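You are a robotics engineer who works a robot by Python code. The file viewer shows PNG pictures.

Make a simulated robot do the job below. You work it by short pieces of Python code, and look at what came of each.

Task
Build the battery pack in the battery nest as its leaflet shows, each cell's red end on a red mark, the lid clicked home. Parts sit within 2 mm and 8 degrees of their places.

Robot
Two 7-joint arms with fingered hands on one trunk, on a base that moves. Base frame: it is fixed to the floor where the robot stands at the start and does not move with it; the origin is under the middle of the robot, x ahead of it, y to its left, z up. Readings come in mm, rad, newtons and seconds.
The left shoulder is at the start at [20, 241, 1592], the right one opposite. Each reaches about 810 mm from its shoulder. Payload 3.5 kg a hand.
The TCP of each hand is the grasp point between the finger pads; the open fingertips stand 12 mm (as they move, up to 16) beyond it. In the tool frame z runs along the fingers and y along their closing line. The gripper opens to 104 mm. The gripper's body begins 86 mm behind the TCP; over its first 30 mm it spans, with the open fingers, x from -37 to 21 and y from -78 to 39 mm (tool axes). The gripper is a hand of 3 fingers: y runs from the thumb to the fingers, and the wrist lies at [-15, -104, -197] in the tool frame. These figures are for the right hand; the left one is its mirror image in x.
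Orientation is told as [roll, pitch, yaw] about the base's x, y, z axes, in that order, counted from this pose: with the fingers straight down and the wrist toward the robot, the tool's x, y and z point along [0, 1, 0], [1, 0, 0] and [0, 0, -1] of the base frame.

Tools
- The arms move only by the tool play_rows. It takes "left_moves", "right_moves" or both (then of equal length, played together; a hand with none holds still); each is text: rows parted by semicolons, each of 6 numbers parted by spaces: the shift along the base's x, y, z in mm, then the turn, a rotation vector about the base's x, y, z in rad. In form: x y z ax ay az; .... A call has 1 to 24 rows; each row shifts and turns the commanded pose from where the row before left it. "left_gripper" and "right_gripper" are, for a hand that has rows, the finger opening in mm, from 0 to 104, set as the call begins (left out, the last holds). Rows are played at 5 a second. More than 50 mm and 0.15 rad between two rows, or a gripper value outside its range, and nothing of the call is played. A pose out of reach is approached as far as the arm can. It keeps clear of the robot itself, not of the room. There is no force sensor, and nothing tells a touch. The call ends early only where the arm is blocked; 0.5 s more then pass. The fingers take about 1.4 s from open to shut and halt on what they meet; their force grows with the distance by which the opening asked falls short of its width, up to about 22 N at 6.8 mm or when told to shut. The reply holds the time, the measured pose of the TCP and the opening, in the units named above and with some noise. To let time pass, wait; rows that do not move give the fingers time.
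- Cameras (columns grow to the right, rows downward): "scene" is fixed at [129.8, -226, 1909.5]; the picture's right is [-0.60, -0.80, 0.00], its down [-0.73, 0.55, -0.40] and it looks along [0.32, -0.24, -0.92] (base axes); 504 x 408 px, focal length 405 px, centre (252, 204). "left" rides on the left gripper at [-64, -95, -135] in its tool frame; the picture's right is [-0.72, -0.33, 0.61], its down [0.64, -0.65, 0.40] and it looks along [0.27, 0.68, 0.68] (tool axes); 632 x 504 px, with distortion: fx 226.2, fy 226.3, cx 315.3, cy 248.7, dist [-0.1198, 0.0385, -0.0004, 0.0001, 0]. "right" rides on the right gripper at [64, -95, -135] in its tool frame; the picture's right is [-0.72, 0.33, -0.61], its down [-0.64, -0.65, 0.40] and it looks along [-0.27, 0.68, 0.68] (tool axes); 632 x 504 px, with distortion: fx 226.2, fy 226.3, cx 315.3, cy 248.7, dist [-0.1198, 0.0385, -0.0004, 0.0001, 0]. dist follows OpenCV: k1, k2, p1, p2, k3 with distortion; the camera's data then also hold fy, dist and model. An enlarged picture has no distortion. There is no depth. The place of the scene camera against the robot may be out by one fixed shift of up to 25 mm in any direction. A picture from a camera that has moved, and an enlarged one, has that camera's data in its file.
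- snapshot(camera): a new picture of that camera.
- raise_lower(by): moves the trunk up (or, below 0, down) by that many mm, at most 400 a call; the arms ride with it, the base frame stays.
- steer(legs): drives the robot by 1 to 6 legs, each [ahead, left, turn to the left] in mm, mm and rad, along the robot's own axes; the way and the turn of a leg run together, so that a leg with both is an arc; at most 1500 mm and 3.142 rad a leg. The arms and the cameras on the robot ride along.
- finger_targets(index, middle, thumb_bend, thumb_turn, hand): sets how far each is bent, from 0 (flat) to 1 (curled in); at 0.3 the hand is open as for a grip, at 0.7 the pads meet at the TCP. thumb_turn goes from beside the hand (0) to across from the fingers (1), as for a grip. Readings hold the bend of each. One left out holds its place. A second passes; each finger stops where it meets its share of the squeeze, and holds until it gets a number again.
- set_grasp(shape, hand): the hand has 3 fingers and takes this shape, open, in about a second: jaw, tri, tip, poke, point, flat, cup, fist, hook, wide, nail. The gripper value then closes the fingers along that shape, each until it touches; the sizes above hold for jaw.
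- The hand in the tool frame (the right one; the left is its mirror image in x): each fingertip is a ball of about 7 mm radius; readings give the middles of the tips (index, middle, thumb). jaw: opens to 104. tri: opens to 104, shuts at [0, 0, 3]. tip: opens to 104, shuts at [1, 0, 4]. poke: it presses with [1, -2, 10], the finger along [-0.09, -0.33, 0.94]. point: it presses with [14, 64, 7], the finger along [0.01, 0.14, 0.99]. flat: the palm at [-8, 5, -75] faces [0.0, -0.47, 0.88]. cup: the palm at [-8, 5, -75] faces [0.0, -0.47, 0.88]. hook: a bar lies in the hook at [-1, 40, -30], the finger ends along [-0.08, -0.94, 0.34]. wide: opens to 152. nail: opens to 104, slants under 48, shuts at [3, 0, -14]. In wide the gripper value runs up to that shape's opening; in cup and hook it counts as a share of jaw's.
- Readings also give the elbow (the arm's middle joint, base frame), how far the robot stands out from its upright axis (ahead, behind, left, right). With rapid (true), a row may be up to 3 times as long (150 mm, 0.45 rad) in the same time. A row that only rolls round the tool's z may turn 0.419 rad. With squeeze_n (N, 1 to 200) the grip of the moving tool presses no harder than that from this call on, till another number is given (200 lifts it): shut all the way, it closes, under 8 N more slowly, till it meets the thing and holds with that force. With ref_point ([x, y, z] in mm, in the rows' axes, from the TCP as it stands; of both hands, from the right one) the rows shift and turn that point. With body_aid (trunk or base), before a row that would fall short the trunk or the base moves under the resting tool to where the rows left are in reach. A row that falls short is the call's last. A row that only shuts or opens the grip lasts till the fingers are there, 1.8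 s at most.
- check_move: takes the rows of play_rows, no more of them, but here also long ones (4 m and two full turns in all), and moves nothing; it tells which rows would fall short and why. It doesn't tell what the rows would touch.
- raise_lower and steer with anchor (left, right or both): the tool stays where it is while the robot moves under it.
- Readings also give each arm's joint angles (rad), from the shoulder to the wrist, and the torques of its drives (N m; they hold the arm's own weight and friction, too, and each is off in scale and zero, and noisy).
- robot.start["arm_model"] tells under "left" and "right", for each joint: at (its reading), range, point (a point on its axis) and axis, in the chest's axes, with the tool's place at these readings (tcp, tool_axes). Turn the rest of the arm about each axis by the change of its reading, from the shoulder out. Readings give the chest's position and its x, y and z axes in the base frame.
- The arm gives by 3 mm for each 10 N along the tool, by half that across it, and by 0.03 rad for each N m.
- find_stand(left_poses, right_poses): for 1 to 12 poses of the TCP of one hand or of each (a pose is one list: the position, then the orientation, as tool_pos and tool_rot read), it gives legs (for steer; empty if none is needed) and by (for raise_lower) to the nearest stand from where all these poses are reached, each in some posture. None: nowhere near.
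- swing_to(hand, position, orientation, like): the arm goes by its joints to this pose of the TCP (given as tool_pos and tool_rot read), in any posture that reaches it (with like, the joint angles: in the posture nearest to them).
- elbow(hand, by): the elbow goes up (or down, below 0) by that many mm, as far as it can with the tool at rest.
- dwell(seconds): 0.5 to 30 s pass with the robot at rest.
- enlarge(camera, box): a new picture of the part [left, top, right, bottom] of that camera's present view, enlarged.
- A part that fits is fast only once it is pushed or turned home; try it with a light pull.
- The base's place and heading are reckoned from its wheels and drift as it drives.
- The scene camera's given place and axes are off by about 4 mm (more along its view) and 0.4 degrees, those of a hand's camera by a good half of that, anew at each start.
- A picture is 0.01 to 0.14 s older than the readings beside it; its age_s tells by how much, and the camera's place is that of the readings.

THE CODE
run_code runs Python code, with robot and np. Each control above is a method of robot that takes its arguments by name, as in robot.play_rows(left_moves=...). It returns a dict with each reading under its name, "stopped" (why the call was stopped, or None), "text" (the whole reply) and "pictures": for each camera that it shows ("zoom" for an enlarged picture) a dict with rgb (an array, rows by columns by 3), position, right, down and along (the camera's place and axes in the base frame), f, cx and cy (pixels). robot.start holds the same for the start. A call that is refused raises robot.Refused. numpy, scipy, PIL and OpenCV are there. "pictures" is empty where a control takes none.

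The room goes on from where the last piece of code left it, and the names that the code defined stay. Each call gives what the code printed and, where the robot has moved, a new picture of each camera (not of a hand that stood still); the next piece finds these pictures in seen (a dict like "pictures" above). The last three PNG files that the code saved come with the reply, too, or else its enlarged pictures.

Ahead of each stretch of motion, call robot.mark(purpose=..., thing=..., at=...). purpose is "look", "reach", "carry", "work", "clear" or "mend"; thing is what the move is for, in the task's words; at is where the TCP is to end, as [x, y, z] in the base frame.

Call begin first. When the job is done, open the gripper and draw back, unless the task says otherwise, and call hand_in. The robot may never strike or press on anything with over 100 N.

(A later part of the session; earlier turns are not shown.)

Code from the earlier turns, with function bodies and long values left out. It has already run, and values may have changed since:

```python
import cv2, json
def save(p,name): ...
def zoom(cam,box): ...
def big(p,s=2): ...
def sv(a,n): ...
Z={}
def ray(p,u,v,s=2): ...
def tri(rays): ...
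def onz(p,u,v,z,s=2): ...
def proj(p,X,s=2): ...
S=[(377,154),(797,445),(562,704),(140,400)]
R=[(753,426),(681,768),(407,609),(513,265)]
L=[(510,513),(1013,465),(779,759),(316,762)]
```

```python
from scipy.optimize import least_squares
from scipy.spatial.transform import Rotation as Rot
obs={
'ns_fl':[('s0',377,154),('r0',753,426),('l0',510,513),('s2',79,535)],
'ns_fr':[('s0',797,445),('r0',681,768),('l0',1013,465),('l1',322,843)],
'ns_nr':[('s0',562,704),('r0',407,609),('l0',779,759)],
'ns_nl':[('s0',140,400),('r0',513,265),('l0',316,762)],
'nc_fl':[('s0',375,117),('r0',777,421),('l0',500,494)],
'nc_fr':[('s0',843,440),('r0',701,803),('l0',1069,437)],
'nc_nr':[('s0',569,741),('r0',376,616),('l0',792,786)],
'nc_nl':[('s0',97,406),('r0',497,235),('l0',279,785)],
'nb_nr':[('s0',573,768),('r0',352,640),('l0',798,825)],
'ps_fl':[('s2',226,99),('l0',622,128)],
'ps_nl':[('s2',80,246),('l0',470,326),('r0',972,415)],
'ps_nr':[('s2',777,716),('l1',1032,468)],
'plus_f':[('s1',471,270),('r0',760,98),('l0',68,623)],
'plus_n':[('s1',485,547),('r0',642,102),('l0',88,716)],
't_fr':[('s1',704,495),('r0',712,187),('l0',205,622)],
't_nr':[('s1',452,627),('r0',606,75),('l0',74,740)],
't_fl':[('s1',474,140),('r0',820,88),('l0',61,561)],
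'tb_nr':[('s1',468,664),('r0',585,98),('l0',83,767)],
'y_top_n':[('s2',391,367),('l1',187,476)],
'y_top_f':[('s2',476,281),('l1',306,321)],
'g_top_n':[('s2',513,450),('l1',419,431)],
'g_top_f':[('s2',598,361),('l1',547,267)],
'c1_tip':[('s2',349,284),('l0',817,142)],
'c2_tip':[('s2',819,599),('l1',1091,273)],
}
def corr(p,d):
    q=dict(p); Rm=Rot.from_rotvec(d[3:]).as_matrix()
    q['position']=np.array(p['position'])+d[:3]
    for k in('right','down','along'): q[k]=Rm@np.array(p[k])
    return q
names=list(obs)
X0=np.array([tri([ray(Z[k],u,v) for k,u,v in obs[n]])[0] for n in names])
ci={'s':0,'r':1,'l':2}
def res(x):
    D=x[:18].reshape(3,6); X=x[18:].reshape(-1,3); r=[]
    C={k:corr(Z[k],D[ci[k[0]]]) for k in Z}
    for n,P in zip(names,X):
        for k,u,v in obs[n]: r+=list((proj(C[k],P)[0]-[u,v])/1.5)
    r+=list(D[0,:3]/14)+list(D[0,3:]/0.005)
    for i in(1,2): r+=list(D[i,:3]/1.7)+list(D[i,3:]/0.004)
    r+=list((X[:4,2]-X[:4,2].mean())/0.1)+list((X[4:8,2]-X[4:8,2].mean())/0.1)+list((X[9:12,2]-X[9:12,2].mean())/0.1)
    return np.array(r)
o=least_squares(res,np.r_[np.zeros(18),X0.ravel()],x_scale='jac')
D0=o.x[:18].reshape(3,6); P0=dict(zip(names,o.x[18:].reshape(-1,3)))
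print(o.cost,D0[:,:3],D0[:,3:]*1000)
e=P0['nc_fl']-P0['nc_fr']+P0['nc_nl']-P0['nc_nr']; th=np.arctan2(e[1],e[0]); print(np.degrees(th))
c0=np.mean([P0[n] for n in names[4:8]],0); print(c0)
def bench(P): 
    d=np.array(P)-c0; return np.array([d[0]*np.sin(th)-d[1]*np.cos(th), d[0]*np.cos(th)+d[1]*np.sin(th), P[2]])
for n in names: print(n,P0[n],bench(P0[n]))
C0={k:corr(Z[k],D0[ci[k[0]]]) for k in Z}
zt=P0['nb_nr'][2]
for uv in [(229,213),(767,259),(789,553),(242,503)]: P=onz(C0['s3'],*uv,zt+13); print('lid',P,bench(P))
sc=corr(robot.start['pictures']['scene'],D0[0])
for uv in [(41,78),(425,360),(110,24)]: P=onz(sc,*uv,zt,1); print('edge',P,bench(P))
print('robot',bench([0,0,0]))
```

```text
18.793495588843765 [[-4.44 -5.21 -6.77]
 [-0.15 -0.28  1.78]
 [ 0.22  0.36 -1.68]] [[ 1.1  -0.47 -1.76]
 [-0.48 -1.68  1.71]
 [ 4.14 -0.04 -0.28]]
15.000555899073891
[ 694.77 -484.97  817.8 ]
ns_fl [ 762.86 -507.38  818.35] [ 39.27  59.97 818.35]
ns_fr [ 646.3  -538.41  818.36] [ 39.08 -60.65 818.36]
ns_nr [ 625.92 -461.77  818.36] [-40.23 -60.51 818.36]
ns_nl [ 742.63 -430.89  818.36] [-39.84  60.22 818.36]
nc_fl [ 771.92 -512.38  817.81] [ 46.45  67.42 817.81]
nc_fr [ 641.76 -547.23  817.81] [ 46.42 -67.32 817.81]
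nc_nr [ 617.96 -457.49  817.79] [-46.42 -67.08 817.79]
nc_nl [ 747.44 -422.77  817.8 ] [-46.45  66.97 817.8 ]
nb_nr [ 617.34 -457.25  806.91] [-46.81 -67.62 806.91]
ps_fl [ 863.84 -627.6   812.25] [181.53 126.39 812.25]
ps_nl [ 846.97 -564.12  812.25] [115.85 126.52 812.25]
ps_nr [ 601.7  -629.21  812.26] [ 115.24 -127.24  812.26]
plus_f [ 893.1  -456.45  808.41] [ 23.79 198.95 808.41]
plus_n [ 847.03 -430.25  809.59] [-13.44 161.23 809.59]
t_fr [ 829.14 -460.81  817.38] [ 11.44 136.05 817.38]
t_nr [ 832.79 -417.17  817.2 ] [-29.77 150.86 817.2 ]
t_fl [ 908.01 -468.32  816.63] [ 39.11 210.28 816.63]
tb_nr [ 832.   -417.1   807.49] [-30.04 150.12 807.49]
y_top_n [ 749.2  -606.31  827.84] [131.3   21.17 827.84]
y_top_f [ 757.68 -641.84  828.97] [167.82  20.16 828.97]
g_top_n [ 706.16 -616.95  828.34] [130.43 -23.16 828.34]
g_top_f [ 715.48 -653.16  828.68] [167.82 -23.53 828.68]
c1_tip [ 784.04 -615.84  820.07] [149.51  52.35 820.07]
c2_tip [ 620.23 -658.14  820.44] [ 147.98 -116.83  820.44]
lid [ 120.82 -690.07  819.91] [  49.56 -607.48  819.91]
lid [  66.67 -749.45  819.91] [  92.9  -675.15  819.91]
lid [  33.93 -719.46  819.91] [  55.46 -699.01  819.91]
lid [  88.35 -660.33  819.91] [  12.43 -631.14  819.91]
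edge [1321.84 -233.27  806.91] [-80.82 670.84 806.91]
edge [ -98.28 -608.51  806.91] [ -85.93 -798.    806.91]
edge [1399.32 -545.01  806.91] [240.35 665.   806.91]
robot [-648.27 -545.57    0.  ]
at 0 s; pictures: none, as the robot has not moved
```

```python
AM=robot.start['arm_model']
def rotm(a,t):
    a=np.array(a,float);a/=np.linalg.norm(a);K=np.array([[0,-a[2],a[1]],[a[2],0,-a[0]],[-a[1],a[0],0]])
    return np.eye(3)+np.sin(t)*K+(1-np.cos(t))*K@K
def fk(h,q,full=False):
    m=AM[h];Rm=np.eye(3);t=np.zeros(3);pts=[];axs=[]
    for i in range(7):
        p=np.array(m['point'][i]);a=np.array(m['axis'][i])
        pts.append(Rm@p+t);axs.append(Rm@a)
        Ri=rotm(a,q[i]-m['at'][i]); t=t+Rm@(p-Ri@p); Rm=Rm@Ri
    P=Rm@np.array(m['tcp'])+t; T=Rm@np.array(m['tool_axes']).T
    return (P,T,np.array(pts),np.array(axs)) if full else (P,T)
T0=np.array([[0,1,0],[1,0,0],[0,0,-1]],float).T
def Rz(a): return rotm([0,0,1],a)
def toolR(rpy): return Rot.from_euler('xyz',rpy).as_matrix()@T0
def ik(h,P,T,q0,it=40):
    q=np.array(q0,float);rg=np.array(AM[h]['range']);mid=rg.mean(1);hw=(rg[:,1]-rg[:,0])/2
    for k in range(it):
        p,t,pts,axs=fk(h,q,True)
        e=np.r_[(P-p)/300,Rot.from_matrix(T@t.T).as_rotvec()]
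        J=np.r_[np.cross(axs,p-pts).T/300,axs.T]
        Ji=J.T@np.linalg.inv(J@J.T+1e-3*np.eye(6))
        g=-((q-mid)/hw)**5*0.15 if k<it-6 else np.zeros(7)
        dq=Ji@e+(np.eye(7)-Ji@J)@g
        q=np.clip(q+dq*min(1,0.4/max(1e-9,abs(dq).max())),rg[:,0],rg[:,1])
    p,t=fk(h,q);err=np.linalg.norm(P-p)+300*np.linalg.norm(Rot.from_matrix(T@t.T).as_rotvec())
    return q,err,min((q-rg[:,0]).min(),(rg[:,1]-q).min())
def tochest(st,A,L,z,yaw):
    a,l,hd,zc=st; R_=Rz(np.radians(hd))
    return R_.T@np.array([A-a,L-l,z-zc]),Rz(np.radians(yaw-hd))@T0
def path(h,st,wps,q=None,n=5,show=True):
    q=np.array(AM[h]['at']) if q is None else q
    prev=None
    for w in wps:
        w=np.array(w,float);me=0;mm=9
        for s in (np.linspace(0,1,n+1)[1:] if prev is not None else [1]):
            ww=w if prev is None else prev+(w-prev)*s
            q,e,m=ik(h,*tochest(st,*ww),q,25 if prev is not None else 60);me=max(me,e);mm=min(mm,m)
        prev=w
        if show:
            el=Rz(np.radians(st[2]))@fk(h,q,True)[2][3]+[st[0],st[1],st[3]]
            print(h,w,'err %.1f marg %.2f'%(me,mm),q,'elbow',el.round())
for st in [(-370,-200,0,1270),(-370,-230,20,1270),(-370,-120,-10,1270)]:
    print(st)
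    path('left',st,[(-100,100,950,0),(5,180,820,-20),(0,0,835,0),(149,-22,830,-90),(0,-36,840,-90),(149,85,825,0),(10,0,840,-180)])
    path('right',st,[(-100,-400,950,0),(148,-84,825,0),(-10,0,840,0),(52,-653,820,-57),(0,0,840,90)])
    path('right',st,[(-100,-400,950,0),(148,-84,825,0),(10,0,840,180)])
```

```text
(-370, -200, 0, 1270)
left [-100.  100.  950.    0.] err 90.0 marg 0.00 [ 0.25  1.6  -0.96  2.51  0.25 -1.05  1.46] elbow [-330.  343. 1259.]
left [  5. 180. 820. -20.] err 0.0 marg 0.04 [ 0.39  1.3  -1.07  1.78  0.81 -0.38  0.43] elbow [-297.  324. 1177.]
left [  0.   0. 835.   0.] err 0.0 marg 0.43 [ 0.27  0.79 -0.92  2.08  0.12 -1.24  1.09] elbow [-272.  238. 1054.]
left [149. -22. 830. -90.] err 0.0 marg 0.56 [ 0.98  0.33 -1.05  0.62  1.68 -1.22 -1.57] elbow [ -98.  115. 1119.]
left [  0. -36. 840. -90.] err 0.0 marg 0.82 [ 0.61  0.78 -1.01  1.66  1.47 -1.05 -1.02] elbow [-204.  235. 1089.]
left [149.  85. 825.   0.] err 0.0 marg 0.86 [ 0.51  0.66 -0.73  1.47  0.46 -0.94  0.61] elbow [-210.  210. 1062.]
left [  10.    0.  840. -180.] err 0.0 marg 0.30 [ 1.11  0.43 -1.57  1.12  1.69 -1.71 -2.45] elbow [ -94.  139. 1142.]
right [-100. -400.  950.    0.] err 113.9 marg 0.00 [ 0.09  0.91 -0.74  2.51  0.14 -1.67  1.11] elbow [-311. -667. 1073.]
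right [148. -84. 825.   0.] err 14.5 marg 0.00 [ 0.91 -0.4  -1.23  0.49  0.14 -0.97  1.17] elbow [-133. -298. 1114.]
right [-10.   0. 840.   0.] err 39.2 marg 0.00 [ 0.73 -0.4  -1.49  0.98  0.05 -1.43  1.49] elbow [-170. -296. 1073.]
right [  52. -653.  820.  -57.] err 0.0 marg 0.29 [ 0.35  0.96 -0.75  1.64  0.29 -1.32  1.64] elbow [-265. -676. 1099.]
right [  0.   0. 840.  90.] err 0.0 marg 0.17 [ 0.94 -0.24 -1.45  0.89  1.26 -0.82 -0.58] elbow [-117. -342. 1104.]
right [-100. -400.  950.    0.] err 113.9 marg 0.00 [ 0.09  0.91 -0.74  2.51  0.14 -1.67  1.11] elbow [-311. -667. 1073.]
right [148. -84. 825.   0.] err 14.5 marg 0.00 [ 0.91 -0.4  -1.23  0.49  0.14 -0.97  1.17] elbow [-133. -298. 1114.]
right [ 10.   0. 840. 180.] err 329.4 marg 0.00 [ 1.1  -0.4  -1.38  0.03  1.46 -1.67 -2.35] elbow [-109. -297. 1155.]
(-370, -230, 20, 1270)
left [-100.  100.  950.    0.] err 0.0 marg 0.19 [ 0.62  1.12 -1.    2.33  0.62 -1.13  0.84] elbow [-428.  283. 1155.]
left [  5. 180. 820. -20.] err 0.0 marg 0.34 [ 0.74  0.81 -1.12  1.38  1.25 -0.65 -0.3 ] elbow [-351.  247. 1111.]
left [  0.   0. 835.   0.] err 0.0 marg 0.71 [ 0.53  0.52 -1.06  1.8   0.28 -1.12  0.76] elbow [-334.  174. 1041.]
left [149. -22. 830. -90.] err 82.0 marg 0.02 [ 1.05 -0.02 -1.12  0.46  1.6  -1.3  -1.67] elbow [-171.   66. 1132.]
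left [  0. -36. 840. -90.] err 46.5 marg 0.02 [ 0.85  0.35 -1.14  1.21  1.53 -1.24 -1.31] elbow [-246.  155. 1087.]
left [149.  85. 825.   0.] err 0.0 marg 0.64 [ 0.87  0.24 -1.02  0.9   0.68 -0.76  0.27] elbow [-226.  129. 1090.]
left [  10.    0.  840. -180.] err 40.1 marg 0.00 [ 1.12 -0.13 -1.44  0.45  1.36 -1.86 -2.87] elbow [-159.   30. 1144.]
right [-100. -400.  950.    0.] err 287.9 marg 0.00 [-0.61  1.01 -0.41  2.51 -0.21 -1.75  1.33] elbow [-255. -709. 1115.]
right [148. -84. 825.   0.] err 60.2 marg 0.00 [ 0.64 -0.09 -0.78  1.05 -0.2  -1.29  1.14] elbow [-101. -338. 1044.]
right [-10.   0. 840.   0.] err 0.0 marg 0.17 [ 0.69 -0.23 -1.28  1.16 -0.05 -1.61  1.57] elbow [-124. -294. 1054.]
right [  52. -653.  820.  -57.] err 0.0 marg 0.15 [-0.55  0.93  0.11  1.93  0.19 -1.38  1.72] elbow [-251. -701. 1103.]
right [  0.   0. 840.  90.] err 0.0 marg 0.32 [ 0.83  0.1  -1.26  1.25  0.94 -0.88 -0.22] elbow [ -52. -374. 1073.]
right [-100. -400.  950.    0.] err 287.9 marg 0.00 [-0.61  1.01 -0.41  2.51 -0.21 -1.75  1.33] elbow [-255. -709. 1115.]
right [148. -84. 825.   0.] err 60.2 marg 0.00 [ 0.64 -0.09 -0.78  1.05 -0.2  -1.29  1.14] elbow [-101. -338. 1044.]
right [ 10.   0. 840. 180.] err 97.9 marg 0.00 [ 1.07 -0.24 -1.25  0.43  1.48 -1.63 -2.11] elbow [ -62. -270. 1140.]
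(-370, -120, -10, 1270)
left [-100.  100.  950.    0.] err 234.5 marg 0.00 [ 0.11  1.46 -0.98  2.51  0.06 -1.48  1.64] elbow [-235.  402. 1214.]
left [  5. 180. 820. -20.] err 113.0 marg 0.00 [ 0.14  1.38 -0.99  2.03  0.17 -0.53  1.19] elbow [-231.  396. 1191.]
left [  0.   0. 835.   0.] err 0.0 marg 0.34 [ 0.22  0.7  -0.95  2.14 -0.04 -1.44  1.26] elbow [-209.  275. 1034.]
left [149. -22. 830. -90.] err 0.0 marg 0.45 [ 0.89  0.55 -1.12  1.04  1.68 -1.02 -1.23] elbow [ -71.  210. 1109.]
left [  0. -36. 840. -90.] err 0.0 marg 0.69 [ 0.58  0.83 -1.07  1.82  1.3  -0.9  -0.69] elbow [-142.  293. 1092.]
left [149.  85. 825.   0.] err 0.0 marg 0.68 [ 0.36  0.71 -0.68  1.67  0.29 -1.08  0.88] elbow [-172.  274. 1052.]
left [  10.    0.  840. -180.] err 0.0 marg 0.37 [ 1.04  0.5  -1.5   1.28  1.7  -1.64 -2.21] elbow [ -50.  190. 1132.]
right [-100. -400.  950.    0.] err 10.7 marg 0.00 [ 0.16  1.08 -0.62  2.51  0.43 -1.34  0.94] elbow [-390. -623. 1119.]
right [148. -84. 825.   0.] err 0.0 marg 0.09 [ 0.88 -0.32 -1.26  0.69  0.2  -0.97  1.04] elbow [-155. -281. 1098.]
right [-10.   0. 840.   0.] err 0.0 marg 0.12 [ 0.66 -0.28 -1.48  1.28 -0.   -1.45  1.34] elbow [-201. -281. 1048.]
right [  52. -653.  820.  -57.] err 0.0 marg 0.44 [ 0.59  0.79 -0.82  1.28  0.34 -1.13  1.33] elbow [-287. -583. 1093.]
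right [  0.   0. 840.  90.] err 0.0 marg 0.24 [ 0.92 -0.16 -1.45  1.02  1.32 -0.9  -0.72] elbow [-147. -325. 1096.]
right [-100. -400.  950.    0.] err 10.7 marg 0.00 [ 0.16  1.08 -0.62  2.51  0.43 -1.34  0.94] elbow [-390. -623. 1119.]
right [148. -84. 825.   0.] err 0.0 marg 0.09 [ 0.88 -0.32 -1.26  0.69  0.2  -0.97  1.04] elbow [-155. -281. 1098.]
right [ 10.   0. 840. 180.] err 338.3 marg 0.00 [ 1.09 -0.4  -1.43  0.03  1.44 -1.73 -2.48] elbow [-133. -260. 1149.]
at 0 s; pictures: none, as the robot has not moved
```

```python
def tobase(A,L,z): return np.array([c0[0]+A*np.sin(th)+L*np.cos(th), c0[1]-A*np.cos(th)+L*np.sin(th), z])
hb=th-np.pi/2
def pose(A,L,z,yaw): return [float(x) for x in tobase(A,L,z)]+[0,0,float((hb+np.radians(yaw)+np.pi)%(2*np.pi)-np.pi)]
r=robot.find_stand(left_poses=[pose(5,180,820,-20),pose(0,0,835,0),pose(149,-22,830,-90),pose(0,-36,840,-90),pose(149,85,825,0),pose(10,0,840,-180),pose(149,-84,825,0)],right_poses=[pose(52,-653,820,-57),pose(0,0,840,90)])
print(r['text'])
sv(big(robot.start['pictures']['left']),'a.png')
sv(big(robot.start['pictures']['right']),'b.png')
sv(big(robot.start['pictures']['scene']),'c.png')
```

```text
legs: [[375.0, -375.0, 0.0], [0.0, 0.0, -0.524]]
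by: -400.0
at 0 s; pictures: scene, a.png, b.png, c.png
```

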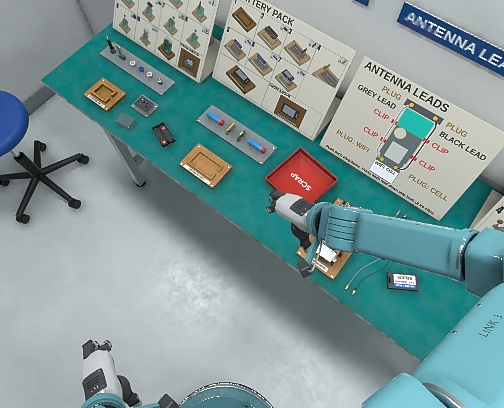

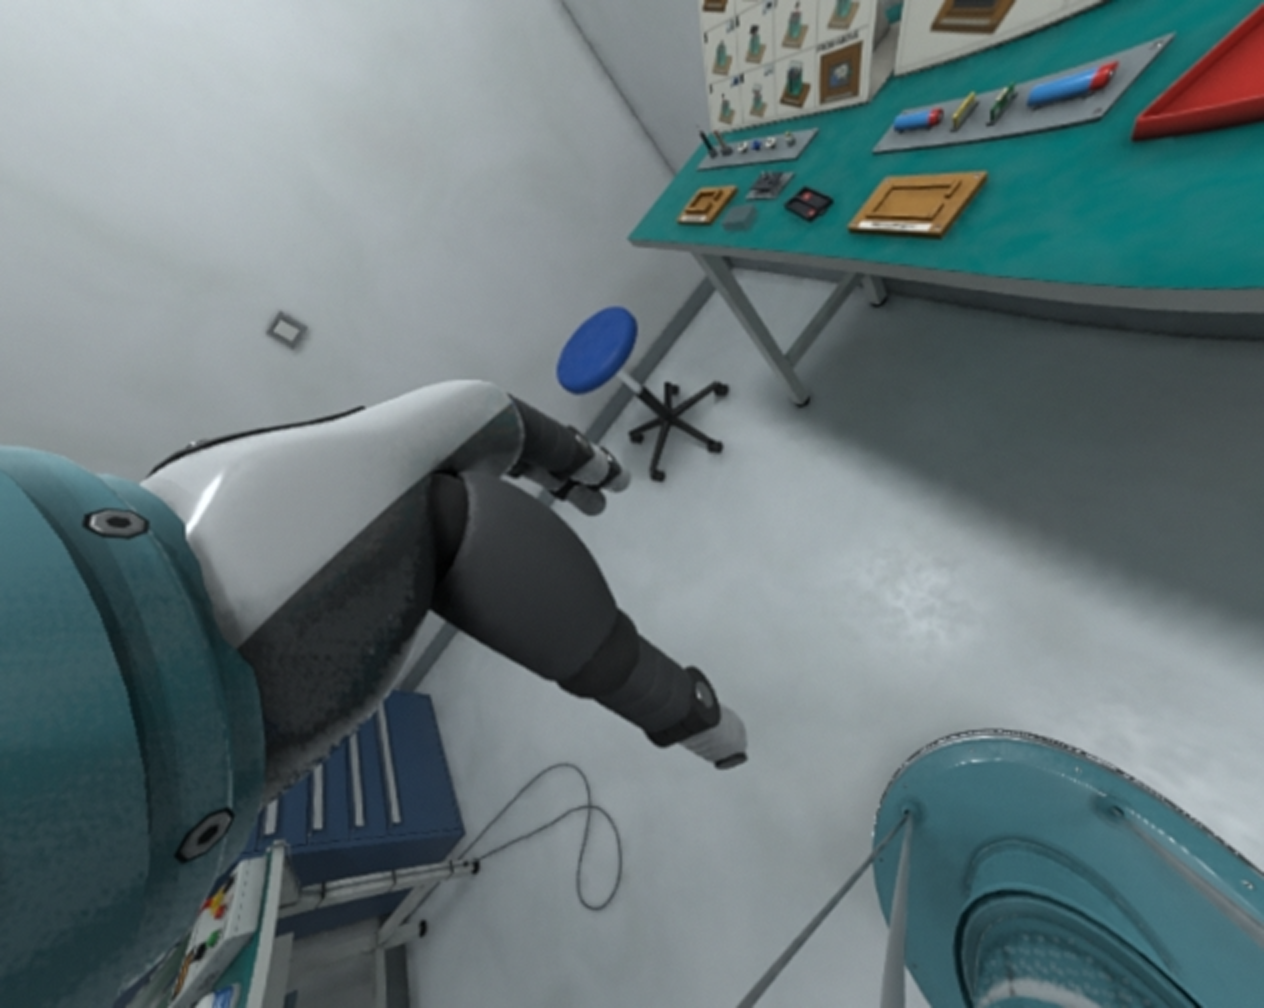

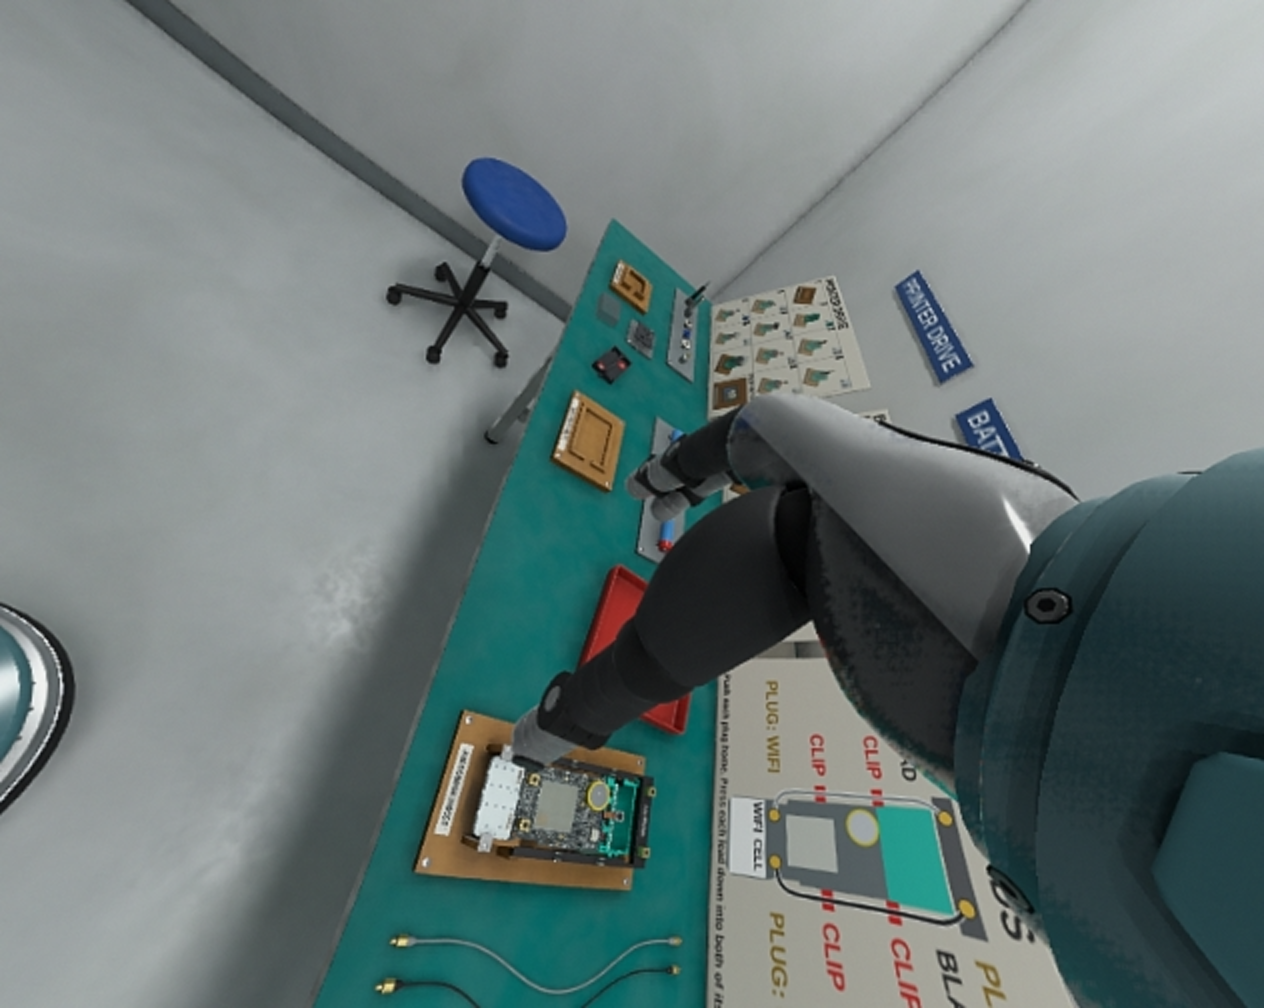

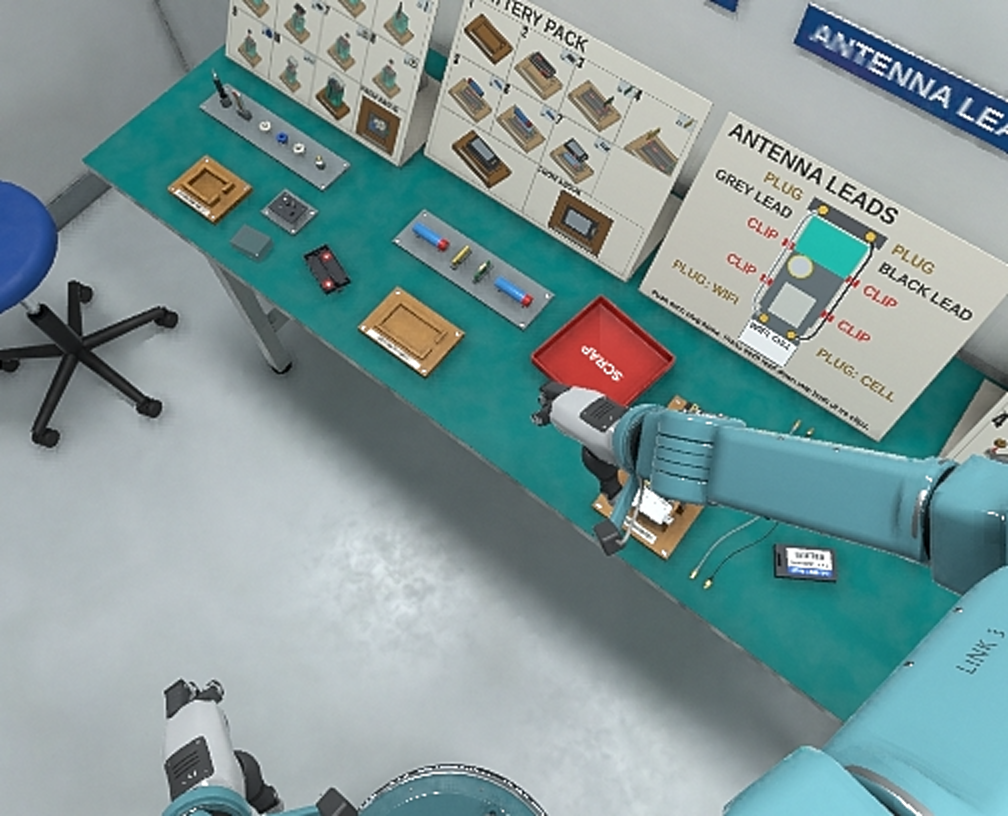

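```python
for st in [(-375,-140,-7,1290),(-375,-140,-7,1240),(-400,-130,-8,1250)]:
    print(st)
    path('left',st,[(-30,120,920,-10),(5,180,820,-20),(0,0,835,0),(149,-22,830,-90),(0,-36,840,-90),(149,22,830,-90),(0,36,840,-90),(149,85,825,0),(80,40,880,-90),(10,0,840,-180),(60,-30,890,-90),(149,-84,825,0),(-10,0,840,0)])
    path('right',st,[(-20,-600,950,-30),(52,-653,820,-57),(20,-400,930,20),(0,0,840,90)])
```

```text
(-375, -140, -7, 1290)
left [-30. 120. 920. -10.] err 0.0 marg 0.12 [ 0.29  1.39 -1.    2.39  0.26 -0.97  1.29] elbow [-253.  382. 1221.]
left [  5. 180. 820. -20.] err 0.0 marg 0.21 [ 0.22  1.3  -1.03  1.89  0.29 -0.46  1.  ] elbow [-254.  373. 1191.]
left [  0.   0. 835.   0.] err 0.0 marg 0.44 [ 0.22  0.7  -0.95  2.06 -0.03 -1.33  1.21] elbow [-235.  262. 1053.]
left [149. -22. 830. -90.] err 0.0 marg 0.55 [ 0.9   0.43 -1.1   0.8   1.7  -1.07 -1.41] elbow [ -83.  170. 1124.]
left [  0. -36. 840. -90.] err 0.0 marg 0.81 [ 0.56  0.77 -1.04  1.7   1.35 -0.93 -0.85] elbow [-167.  271. 1100.]
left [149.  22. 830. -90.] err 0.0 marg 0.76 [ 0.83  0.46 -0.87  0.8   1.57 -1.19 -1.48] elbow [ -95.  185. 1114.]
left [  0.  36. 840. -90.] err 0.0 marg 0.82 [ 0.4   0.89 -0.83  1.7   1.47 -0.99 -1.06] elbow [-201.  304. 1108.]
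left [149.  85. 825.   0.] err 0.0 marg 0.82 [ 0.34  0.58 -0.57  1.54  0.27 -1.01  0.68] elbow [-199.  234. 1052.]
left [ 80.  40. 880. -90.] err 0.0 marg 0.88 [ 0.68  0.8  -0.9   1.44  1.59 -1.13 -1.15] elbow [-147.  277. 1125.]
left [  10.    0.  840. -180.] err 0.0 marg 0.37 [ 1.05  0.43 -1.54  1.14  1.69 -1.64 -2.33] elbow [ -68.  166. 1147.]
left [ 60. -30. 890. -90.] err 0.0 marg 0.45 [ 0.81  0.77 -1.14  1.58  1.54 -0.99 -0.9 ] elbow [-125.  264. 1136.]
left [149. -84. 825.   0.] err 0.0 marg 0.70 [ 0.59  0.29 -0.95  1.37  0.1  -1.16  1.03] elbow [-140.  139. 1055.]
left [-10.   0. 840.   0.] err 0.0 marg 0.41 [ 0.17  0.69 -0.92  2.1  -0.05 -1.35  1.19] elbow [-245.  262. 1050.]
right [ -20. -600.  950.  -30.] err 0.0 marg 0.47 [ 0.13  1.21 -0.41  2.05  0.55 -1.18  1.12] elbow [-377. -662. 1176.]
right [  52. -653.  820.  -57.] err 0.0 marg 0.58 [ 0.43  0.73 -0.6   1.3   0.21 -1.15  1.3 ] elbow [-289. -583. 1085.]
right [  20. -400.  930.   20.] err 0.0 marg 0.49 [ 0.56  0.93 -0.89  2.02  0.72 -1.02  0.48] elbow [-293. -623. 1132.]
right [  0.   0. 840.  90.] err 0.0 marg 0.19 [ 0.86 -0.21 -1.37  0.9   1.26 -0.89 -0.78] elbow [-153. -318. 1105.]
(-375, -140, -7, 1240)
left [-30. 120. 920. -10.] err 0.0 marg 0.01 [ 0.34  1.48 -0.9   2.5   0.43 -1.03  1.25] elbow [-257.  389. 1200.]
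left [  5. 180. 820. -20.] err 0.0 marg 0.09 [ 0.23  1.42 -0.97  2.04  0.41 -0.51  0.96] elbow [-259.  385. 1176.]
left [  0.   0. 835.   0.] err 0.0 marg 0.29 [ 0.32  0.75 -0.97  2.2   0.07 -1.47  1.23] elbow [-214.  272. 1020.]
left [149. -22. 830. -90.] err 0.0 marg 0.41 [ 0.94  0.53 -1.09  1.02  1.67 -1.12 -1.24] elbow [ -83.  198. 1090.]
left [  0. -36. 840. -90.] err 0.0 marg 0.67 [ 0.65  0.84 -1.06  1.84  1.38 -0.98 -0.73] elbow [-157.  286. 1074.]
left [149.  22. 830. -90.] err 0.0 marg 0.79 [ 0.87  0.57 -0.92  1.01  1.6  -1.22 -1.32] elbow [ -96.  214. 1081.]
left [  0.  36. 840. -90.] err 0.0 marg 0.68 [ 0.51  0.99 -0.89  1.83  1.52 -1.01 -0.95] elbow [-192.  322. 1088.]
left [149.  85. 825.   0.] err 0.0 marg 0.68 [ 0.45  0.73 -0.71  1.68  0.38 -1.12  0.82] elbow [-180.  267. 1036.]
left [ 80.  40. 880. -90.] err 0.0 marg 0.79 [ 0.77  0.88 -0.94  1.55  1.65 -1.16 -1.05] elbow [-141.  292. 1101.]
left [  10.    0.  840. -180.] err 0.0 marg 0.34 [ 1.15  0.5  -1.58  1.29  1.78 -1.67 -2.24] elbow [ -59.  185. 1127.]
left [ 60. -30. 890. -90.] err 0.0 marg 0.43 [ 0.93  0.83 -1.18  1.68  1.59 -1.03 -0.81] elbow [-117.  276. 1115.]
left [149. -84. 825.   0.] err 0.0 marg 0.72 [ 0.73  0.39 -1.08  1.52  0.23 -1.29  1.12] elbow [-114.  162. 1034.]
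left [-10.   0. 840.   0.] err 0.0 marg 0.27 [ 0.41  0.8  -1.1   2.24  0.09 -1.49  1.33] elbow [-199.  282. 1037.]
right [ -20. -600.  950.  -30.] err 0.0 marg 0.39 [ 0.18  1.28 -0.34  2.12  0.68 -1.27  1.1 ] elbow [-376. -670. 1150.]
right [  52. -653.  820.  -57.] err 0.0 marg 0.49 [ 0.49  0.85 -0.66  1.46  0.32 -1.27  1.33] elbow [-292. -608. 1062.]
right [  20. -400.  930.   20.] err 0.0 marg 0.41 [ 0.7   0.99 -0.93  2.1   0.82 -1.11  0.53] elbow [-282. -635. 1110.]
right [  0.   0. 840.  90.] err 0.0 marg 0.25 [ 0.94 -0.15 -1.39  1.08  1.25 -0.96 -0.62] elbow [-136. -338. 1072.]
(-400, -130, -8, 1250)
left [-30. 120. 920. -10.] err 0.0 marg 0.09 [ 0.37  1.4  -0.9   2.42  0.45 -1.06  1.2 ] elbow [-263.  390. 1187.]
left [  5. 180. 820. -20.] err 0.0 marg 0.17 [ 0.27  1.34 -0.97  1.97  0.48 -0.54  0.88] elbow [-267.  385. 1166.]
left [  0.   0. 835.   0.] err 0.0 marg 0.39 [ 0.35  0.71 -0.96  2.1   0.09 -1.43  1.21] elbow [-224.  268. 1026.]
left [149. -22. 830. -90.] err 0.0 marg 0.51 [ 0.98  0.42 -1.06  0.79  1.67 -1.14 -1.36] elbow [ -91.  171. 1102.]
left [  0. -36. 840. -90.] err 0.0 marg 0.79 [ 0.66  0.78 -1.03  1.72  1.39 -1.   -0.79] elbow [-168.  277. 1075.]
left [149.  22. 830. -90.] err 0.0 marg 0.75 [ 0.92  0.47 -0.89  0.79  1.58 -1.24 -1.43] elbow [-100.  188. 1095.]
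left [  0.  36. 840. -90.] err 0.0 marg 0.79 [ 0.52  0.92 -0.87  1.72  1.51 -1.04 -0.98] elbow [-200.  313. 1085.]
left [149.  85. 825.   0.] err 0.0 marg 0.79 [ 0.49  0.66 -0.7   1.56  0.37 -1.08  0.77] elbow [-188.  255. 1040.]
left [ 80.  40. 880. -90.] err 0.0 marg 0.82 [ 0.79  0.81 -0.93  1.43  1.63 -1.18 -1.1 ] elbow [-148.  281. 1104.]
left [  10.    0.  840. -180.] err 0.0 marg 0.32 [ 1.14  0.43 -1.56  1.12  1.77 -1.69 -2.32] elbow [ -75.  168. 1132.]
left [ 60. -30. 890. -90.] err 0.0 marg 0.40 [ 0.92  0.76 -1.15  1.56  1.6  -1.04 -0.86] elbow [-127.  266. 1117.]
left [149. -84. 825.   0.] err 0.0 marg 0.73 [ 0.75  0.33 -1.06  1.37  0.23 -1.22  1.08] elbow [-128.  150. 1045.]
left [-10.   0. 840.   0.] err 0.0 marg 0.37 [ 0.42  0.76 -1.07  2.15  0.11 -1.45  1.3 ] elbow [-212.  278. 1040.]
right [ -20. -600.  950.  -30.] err 0.0 marg 0.53 [ 0.37  1.18 -0.5   1.98  0.66 -1.27  1.02] elbow [-383. -652. 1141.]
right [  52. -653.  820.  -57.] err 0.0 marg 0.64 [ 0.61  0.76 -0.73  1.26  0.32 -1.19  1.28] elbow [-292. -583. 1071.]
right [  20. -400.  930.   20.] err 0.0 marg 0.55 [ 0.76  0.93 -0.97  1.96  0.86 -1.06  0.44] elbow [-297. -617. 1116.]
right [  0.   0. 840.  90.] err 0.0 marg 0.19 [ 0.96 -0.21 -1.36  0.9   1.34 -0.95 -0.79] elbow [-163. -314. 1089.]
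at 0 s; pictures: none, as the robot has not moved
```

```python
tgt=tobase(-380,-135,0); hd=hb+np.radians(-7)
V=np.array([[np.sin(hd)/hd,-(1-np.cos(hd))/hd],[(1-np.cos(hd))/hd,np.sin(hd)/hd]])
al=np.linalg.solve(V,tgt[:2]); print(tgt,hd,al)
robot.mark(purpose='reach',thing='battery pack tray',at=[float(x) for x in tobase(5,180,820)])
r=robot.steer(legs=[[float(al[0]),float(al[1]),float(hd)]])
print(r['text'])
```

```text
[ 466.02 -152.86    0.  ] -1.431160284366202 [493.   207.64]
time: 3.9
left_tool_pos: [463.7, -442.5, 1129.7]
left_tool_rot: [0.001, 0.0, -1.389]
left_finger_gap: 103.5
left_shape: jaw
left_bend: [0.3, 0.3, 0.3, 0.97]
left_fingertips: [[-5.5, 58.2, 3.1], [11.0, 59.3, 4.2], [0.4, -58.8, 2.3]]
left_joint angles: [0.36, 0.082, -1.405, 1.758, -0.271, -1.628, 1.384]
left_joint torques: [5.23, -4.43, 2.16, 5.09, -0.59, 0.21, 0.1]
left_elbow: [721.3, -244.0, 1308.4]
right_tool_pos: [58.5, -553.3, 1113.2]
right_tool_rot: [0.0, 0.001, -1.39]
right_finger_gap: 103.5
right_shape: jaw
right_bend: [0.3, 0.3, 0.3, 0.97]
right_fingertips: [[6.1, 59.0, 3.4], [-10.9, 59.6, 4.7], [0.2, -58.8, 2.6]]
right_joint angles: [-0.442, 1.292, -0.326, 1.731, 0.452, -0.321, 0.871]
right_joint torques: [4.32, 8.9, 3.92, 1.34, -0.11, 0.29, -0.09]
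right_elbow: [-51.4, -259.5, 1495.6]
trunk travel left (down, up): [-686.0, 68.0]
robot x, y, heading: [465.0, -159.1, -1.384]
stands out: [390.0, 240.0, 303.0, 593.0]
chest position: [465.6, -159.5, 1591.8]
chest axes: [[0.1798, -0.9837, -0.0011], [0.9837, 0.1798, -0.0001], [0.0003, -0.0011, 1.0]]
cut short: leg 1
at 4 s; pictures: scene, right, left
```

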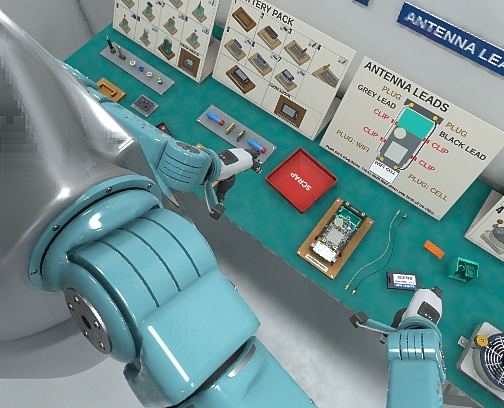

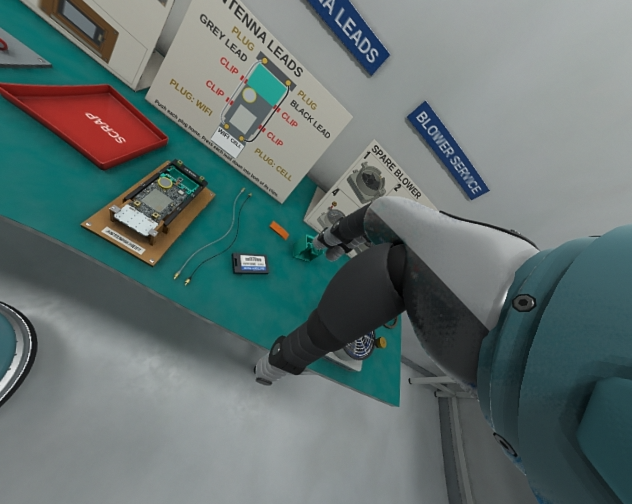

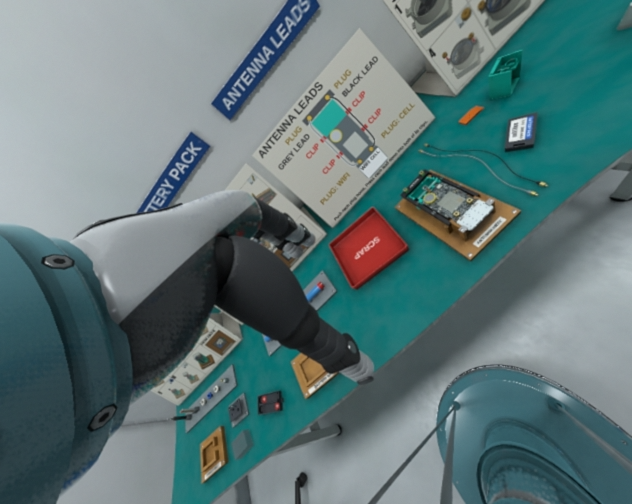

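```python
print(r['stopped'],[k for k in r])
print({k:v for k,v in seen['scene'].items() if k!='rgb'})
LAST=r
Z['l2']=zoom('left',[245,345,355,433]); sv(big(Z['l2']),'a.png')
Z['r2']=zoom('right',[200,220,310,308]); sv(big(Z['r2']),'b.png')
Z['l3']=zoom('left',[460,90,570,178]); sv(big(Z['l3']),'c.png')
```

```text
None ['stopped', 'text', 'time', 'left_tool_pos', 'left_tool_rot', 'left_finger_gap', 'left_shape', 'left_bend', 'left_fingertips', 'left_joint angles', 'left_joint torques', 'left_elbow', 'right_tool_pos', 'right_tool_rot', 'right_finger_gap', 'right_shape', 'right_bend', 'right_fingertips', 'right_joint angles', 'right_joint torques', 'right_elbow', 'trunk travel left (down, up)', 'robot x, y, heading', 'stands out', 'chest position', 'chest axes', 'cut short', 'pictures']
{'position': array([ 129.4, -225.9, 1909.5]), 'right': array([-0.6, -0.8,  0. ]), 'down': array([-0.73,  0.55, -0.4 ]), 'along': array([ 0.32, -0.24, -0.92]), 'f': 405.2, 'cx': 252.0, 'cy': 204.0, 'age_s': 0.045}
at 4 s; pictures: a.png, b.png, c.png
```

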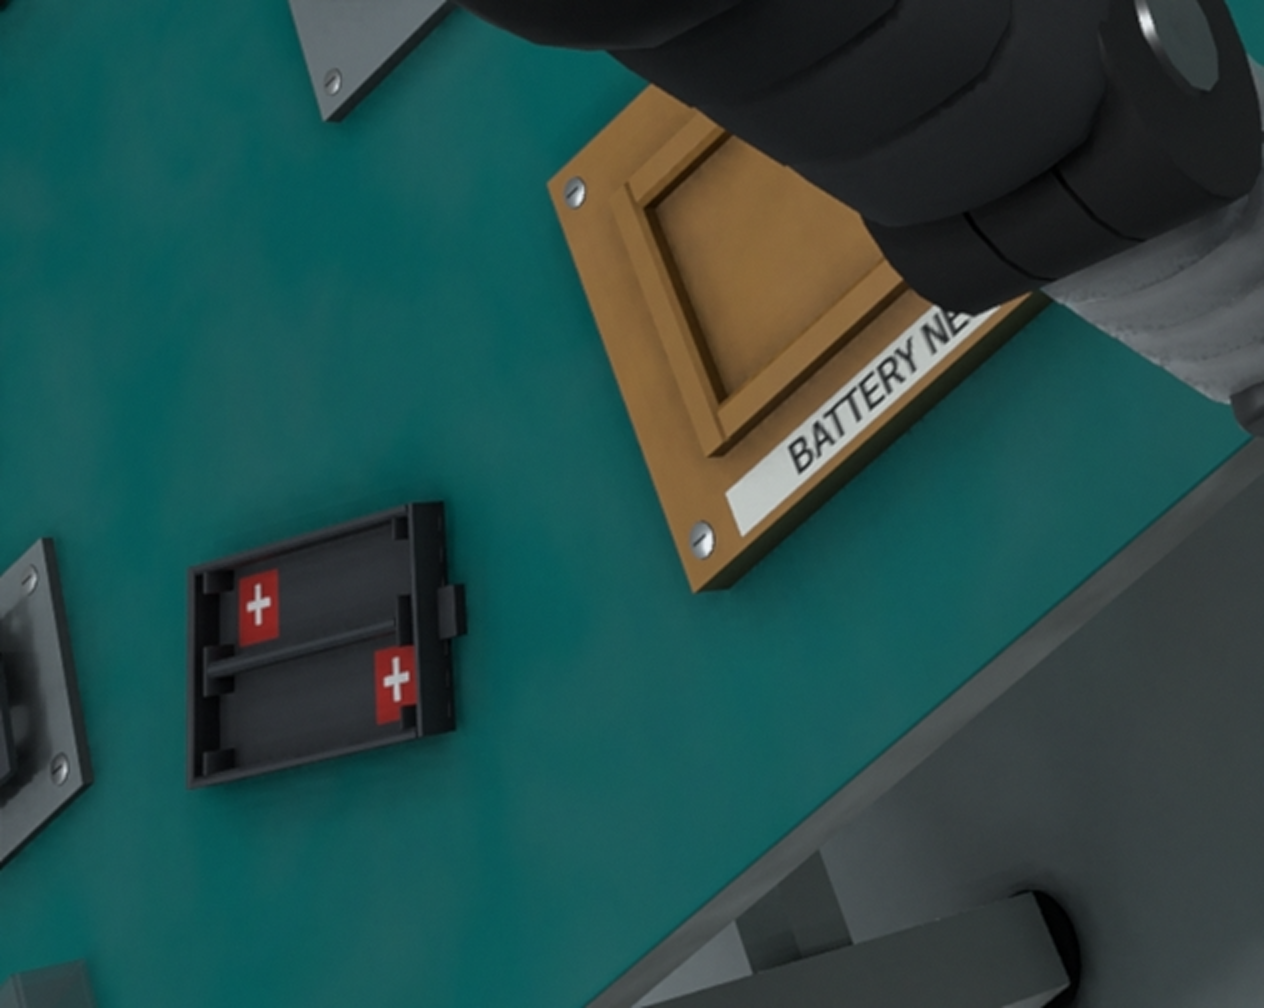

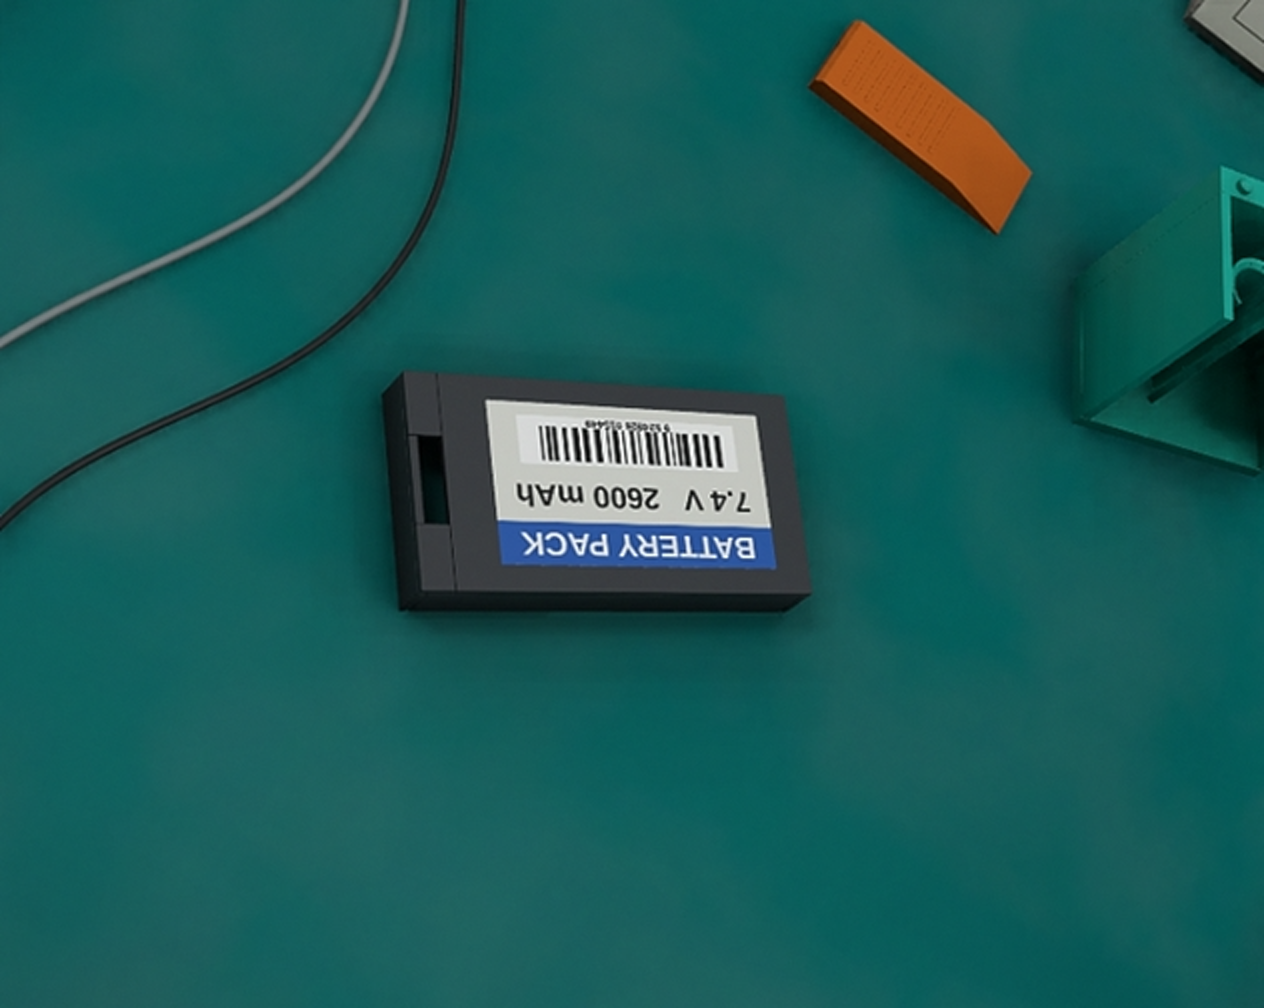

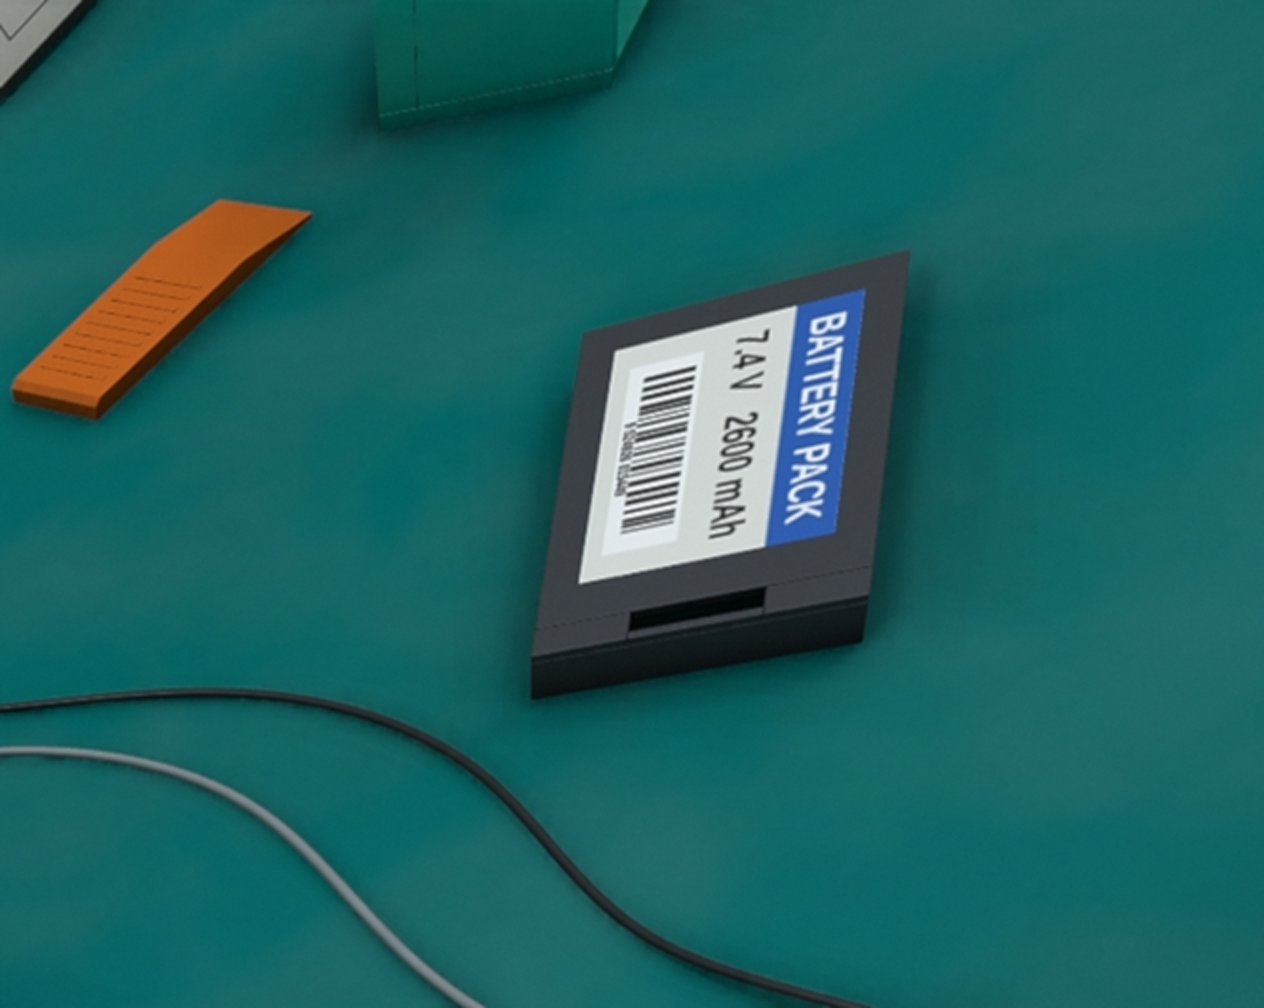

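```python
np.set_printoptions(precision=4,suppress=True,linewidth=150)
for i in range(4):
    r=robot.snapshot(camera='left'); p=r['pictures']['left']
    print([k for k in r] if i==0 else '',p['position'],p['right'],p['along'])
for k in ['l2','l3','r2']: print(k,Z[k]['position'],Z[k]['right'],Z[k]['along'])
np.set_printoptions(precision=2,suppress=True,linewidth=150)
for n,uv in [('ns_fl',(574,192)),('ns_nl',(702,539)),('ps_nl',(333,81)),('plus_f',(258,605)),('plus_n',(396,678))]:
    print(n,onz(corr(Z['l2'],np.zeros(6)),*uv,P0[n][2]),P0[n])
for a,b in [((486,400),(579,583)),((756,416),(616,350)),((777,569),(864,290)),((502,565),(835,532))]:
    print(tri([ray(Z['r2'],*a),ray(Z['l3'],*b)]))
print(robot.check_move(left_moves='10 0 0 0 0 0'))
```

```text
['stopped', 'text', 'taken', 'pictures'] [ 381.2 -361.3 1265.8] [-0.7667  0.1914 -0.6127] [ 0.3873 -0.6233 -0.6793]
 [ 381.2 -361.3 1265.8] [-0.7667  0.1914 -0.6127] [ 0.3873 -0.6233 -0.6793]
 [ 381.2 -361.3 1265.8] [-0.7667  0.1914 -0.6127] [ 0.3873 -0.6233 -0.6793]
 [ 381.2 -361.3 1265.8] [-0.7667  0.1914 -0.6127] [ 0.3873 -0.6233 -0.6793]
l2 [ 381.2 -361.3 1265.8] [-0.7667  0.1914 -0.6127] [ 0.3873 -0.6233 -0.6793]
l3 [ 381.2 -361.3 1265.8] [-0.7667  0.1914 -0.6127] [ 0.3873 -0.6233 -0.6793]
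r2 [ 103.8 -447.7 1247.6] [-0.6485 -0.4509  0.6132] [-0.1403 -0.7211 -0.6786]
ns_fl [ 775.58 -495.06  818.35] [ 762.86 -507.38  818.35]
ns_nl [ 751.32 -419.38  818.36] [ 742.63 -430.89  818.36]
ps_nl [ 861.5  -547.72  812.25] [ 846.97 -564.12  812.25]
plus_f [ 902.93 -437.26  808.41] [ 893.1  -456.45  808.41]
plus_n [ 855.27 -413.57  809.59] [ 847.03 -430.25  809.59]
(array([ 130.39, -711.92,  824.7 ]), [2.06, 2.06])
(array([  94.26, -755.18,  825.08]), [2.31, 2.31])
(array([  68.98, -733.85,  825.12]), [2.22, 2.22])
(array([ 105.01, -690.27,  825.38]), [2.03, 2.03])
{'stopped': None, 'text': 'every row is in reach\nleft fingertips at the last pose, as now bent (base frame): [[477.0, -501.0, 1127.0], [494.0, -499.0, 1126.0], [462.0, -385.0, 1128.0]]', 'every row is in reach': '', 'left fingertips at the last pose, as now bent (base frame)': [[477.0, -501.0, 1127.0], [494.0, -499.0, 1126.0], [462.0, -385.0, 1128.0]], 'pictures': {}}
at 4 s; pictures: scene
```

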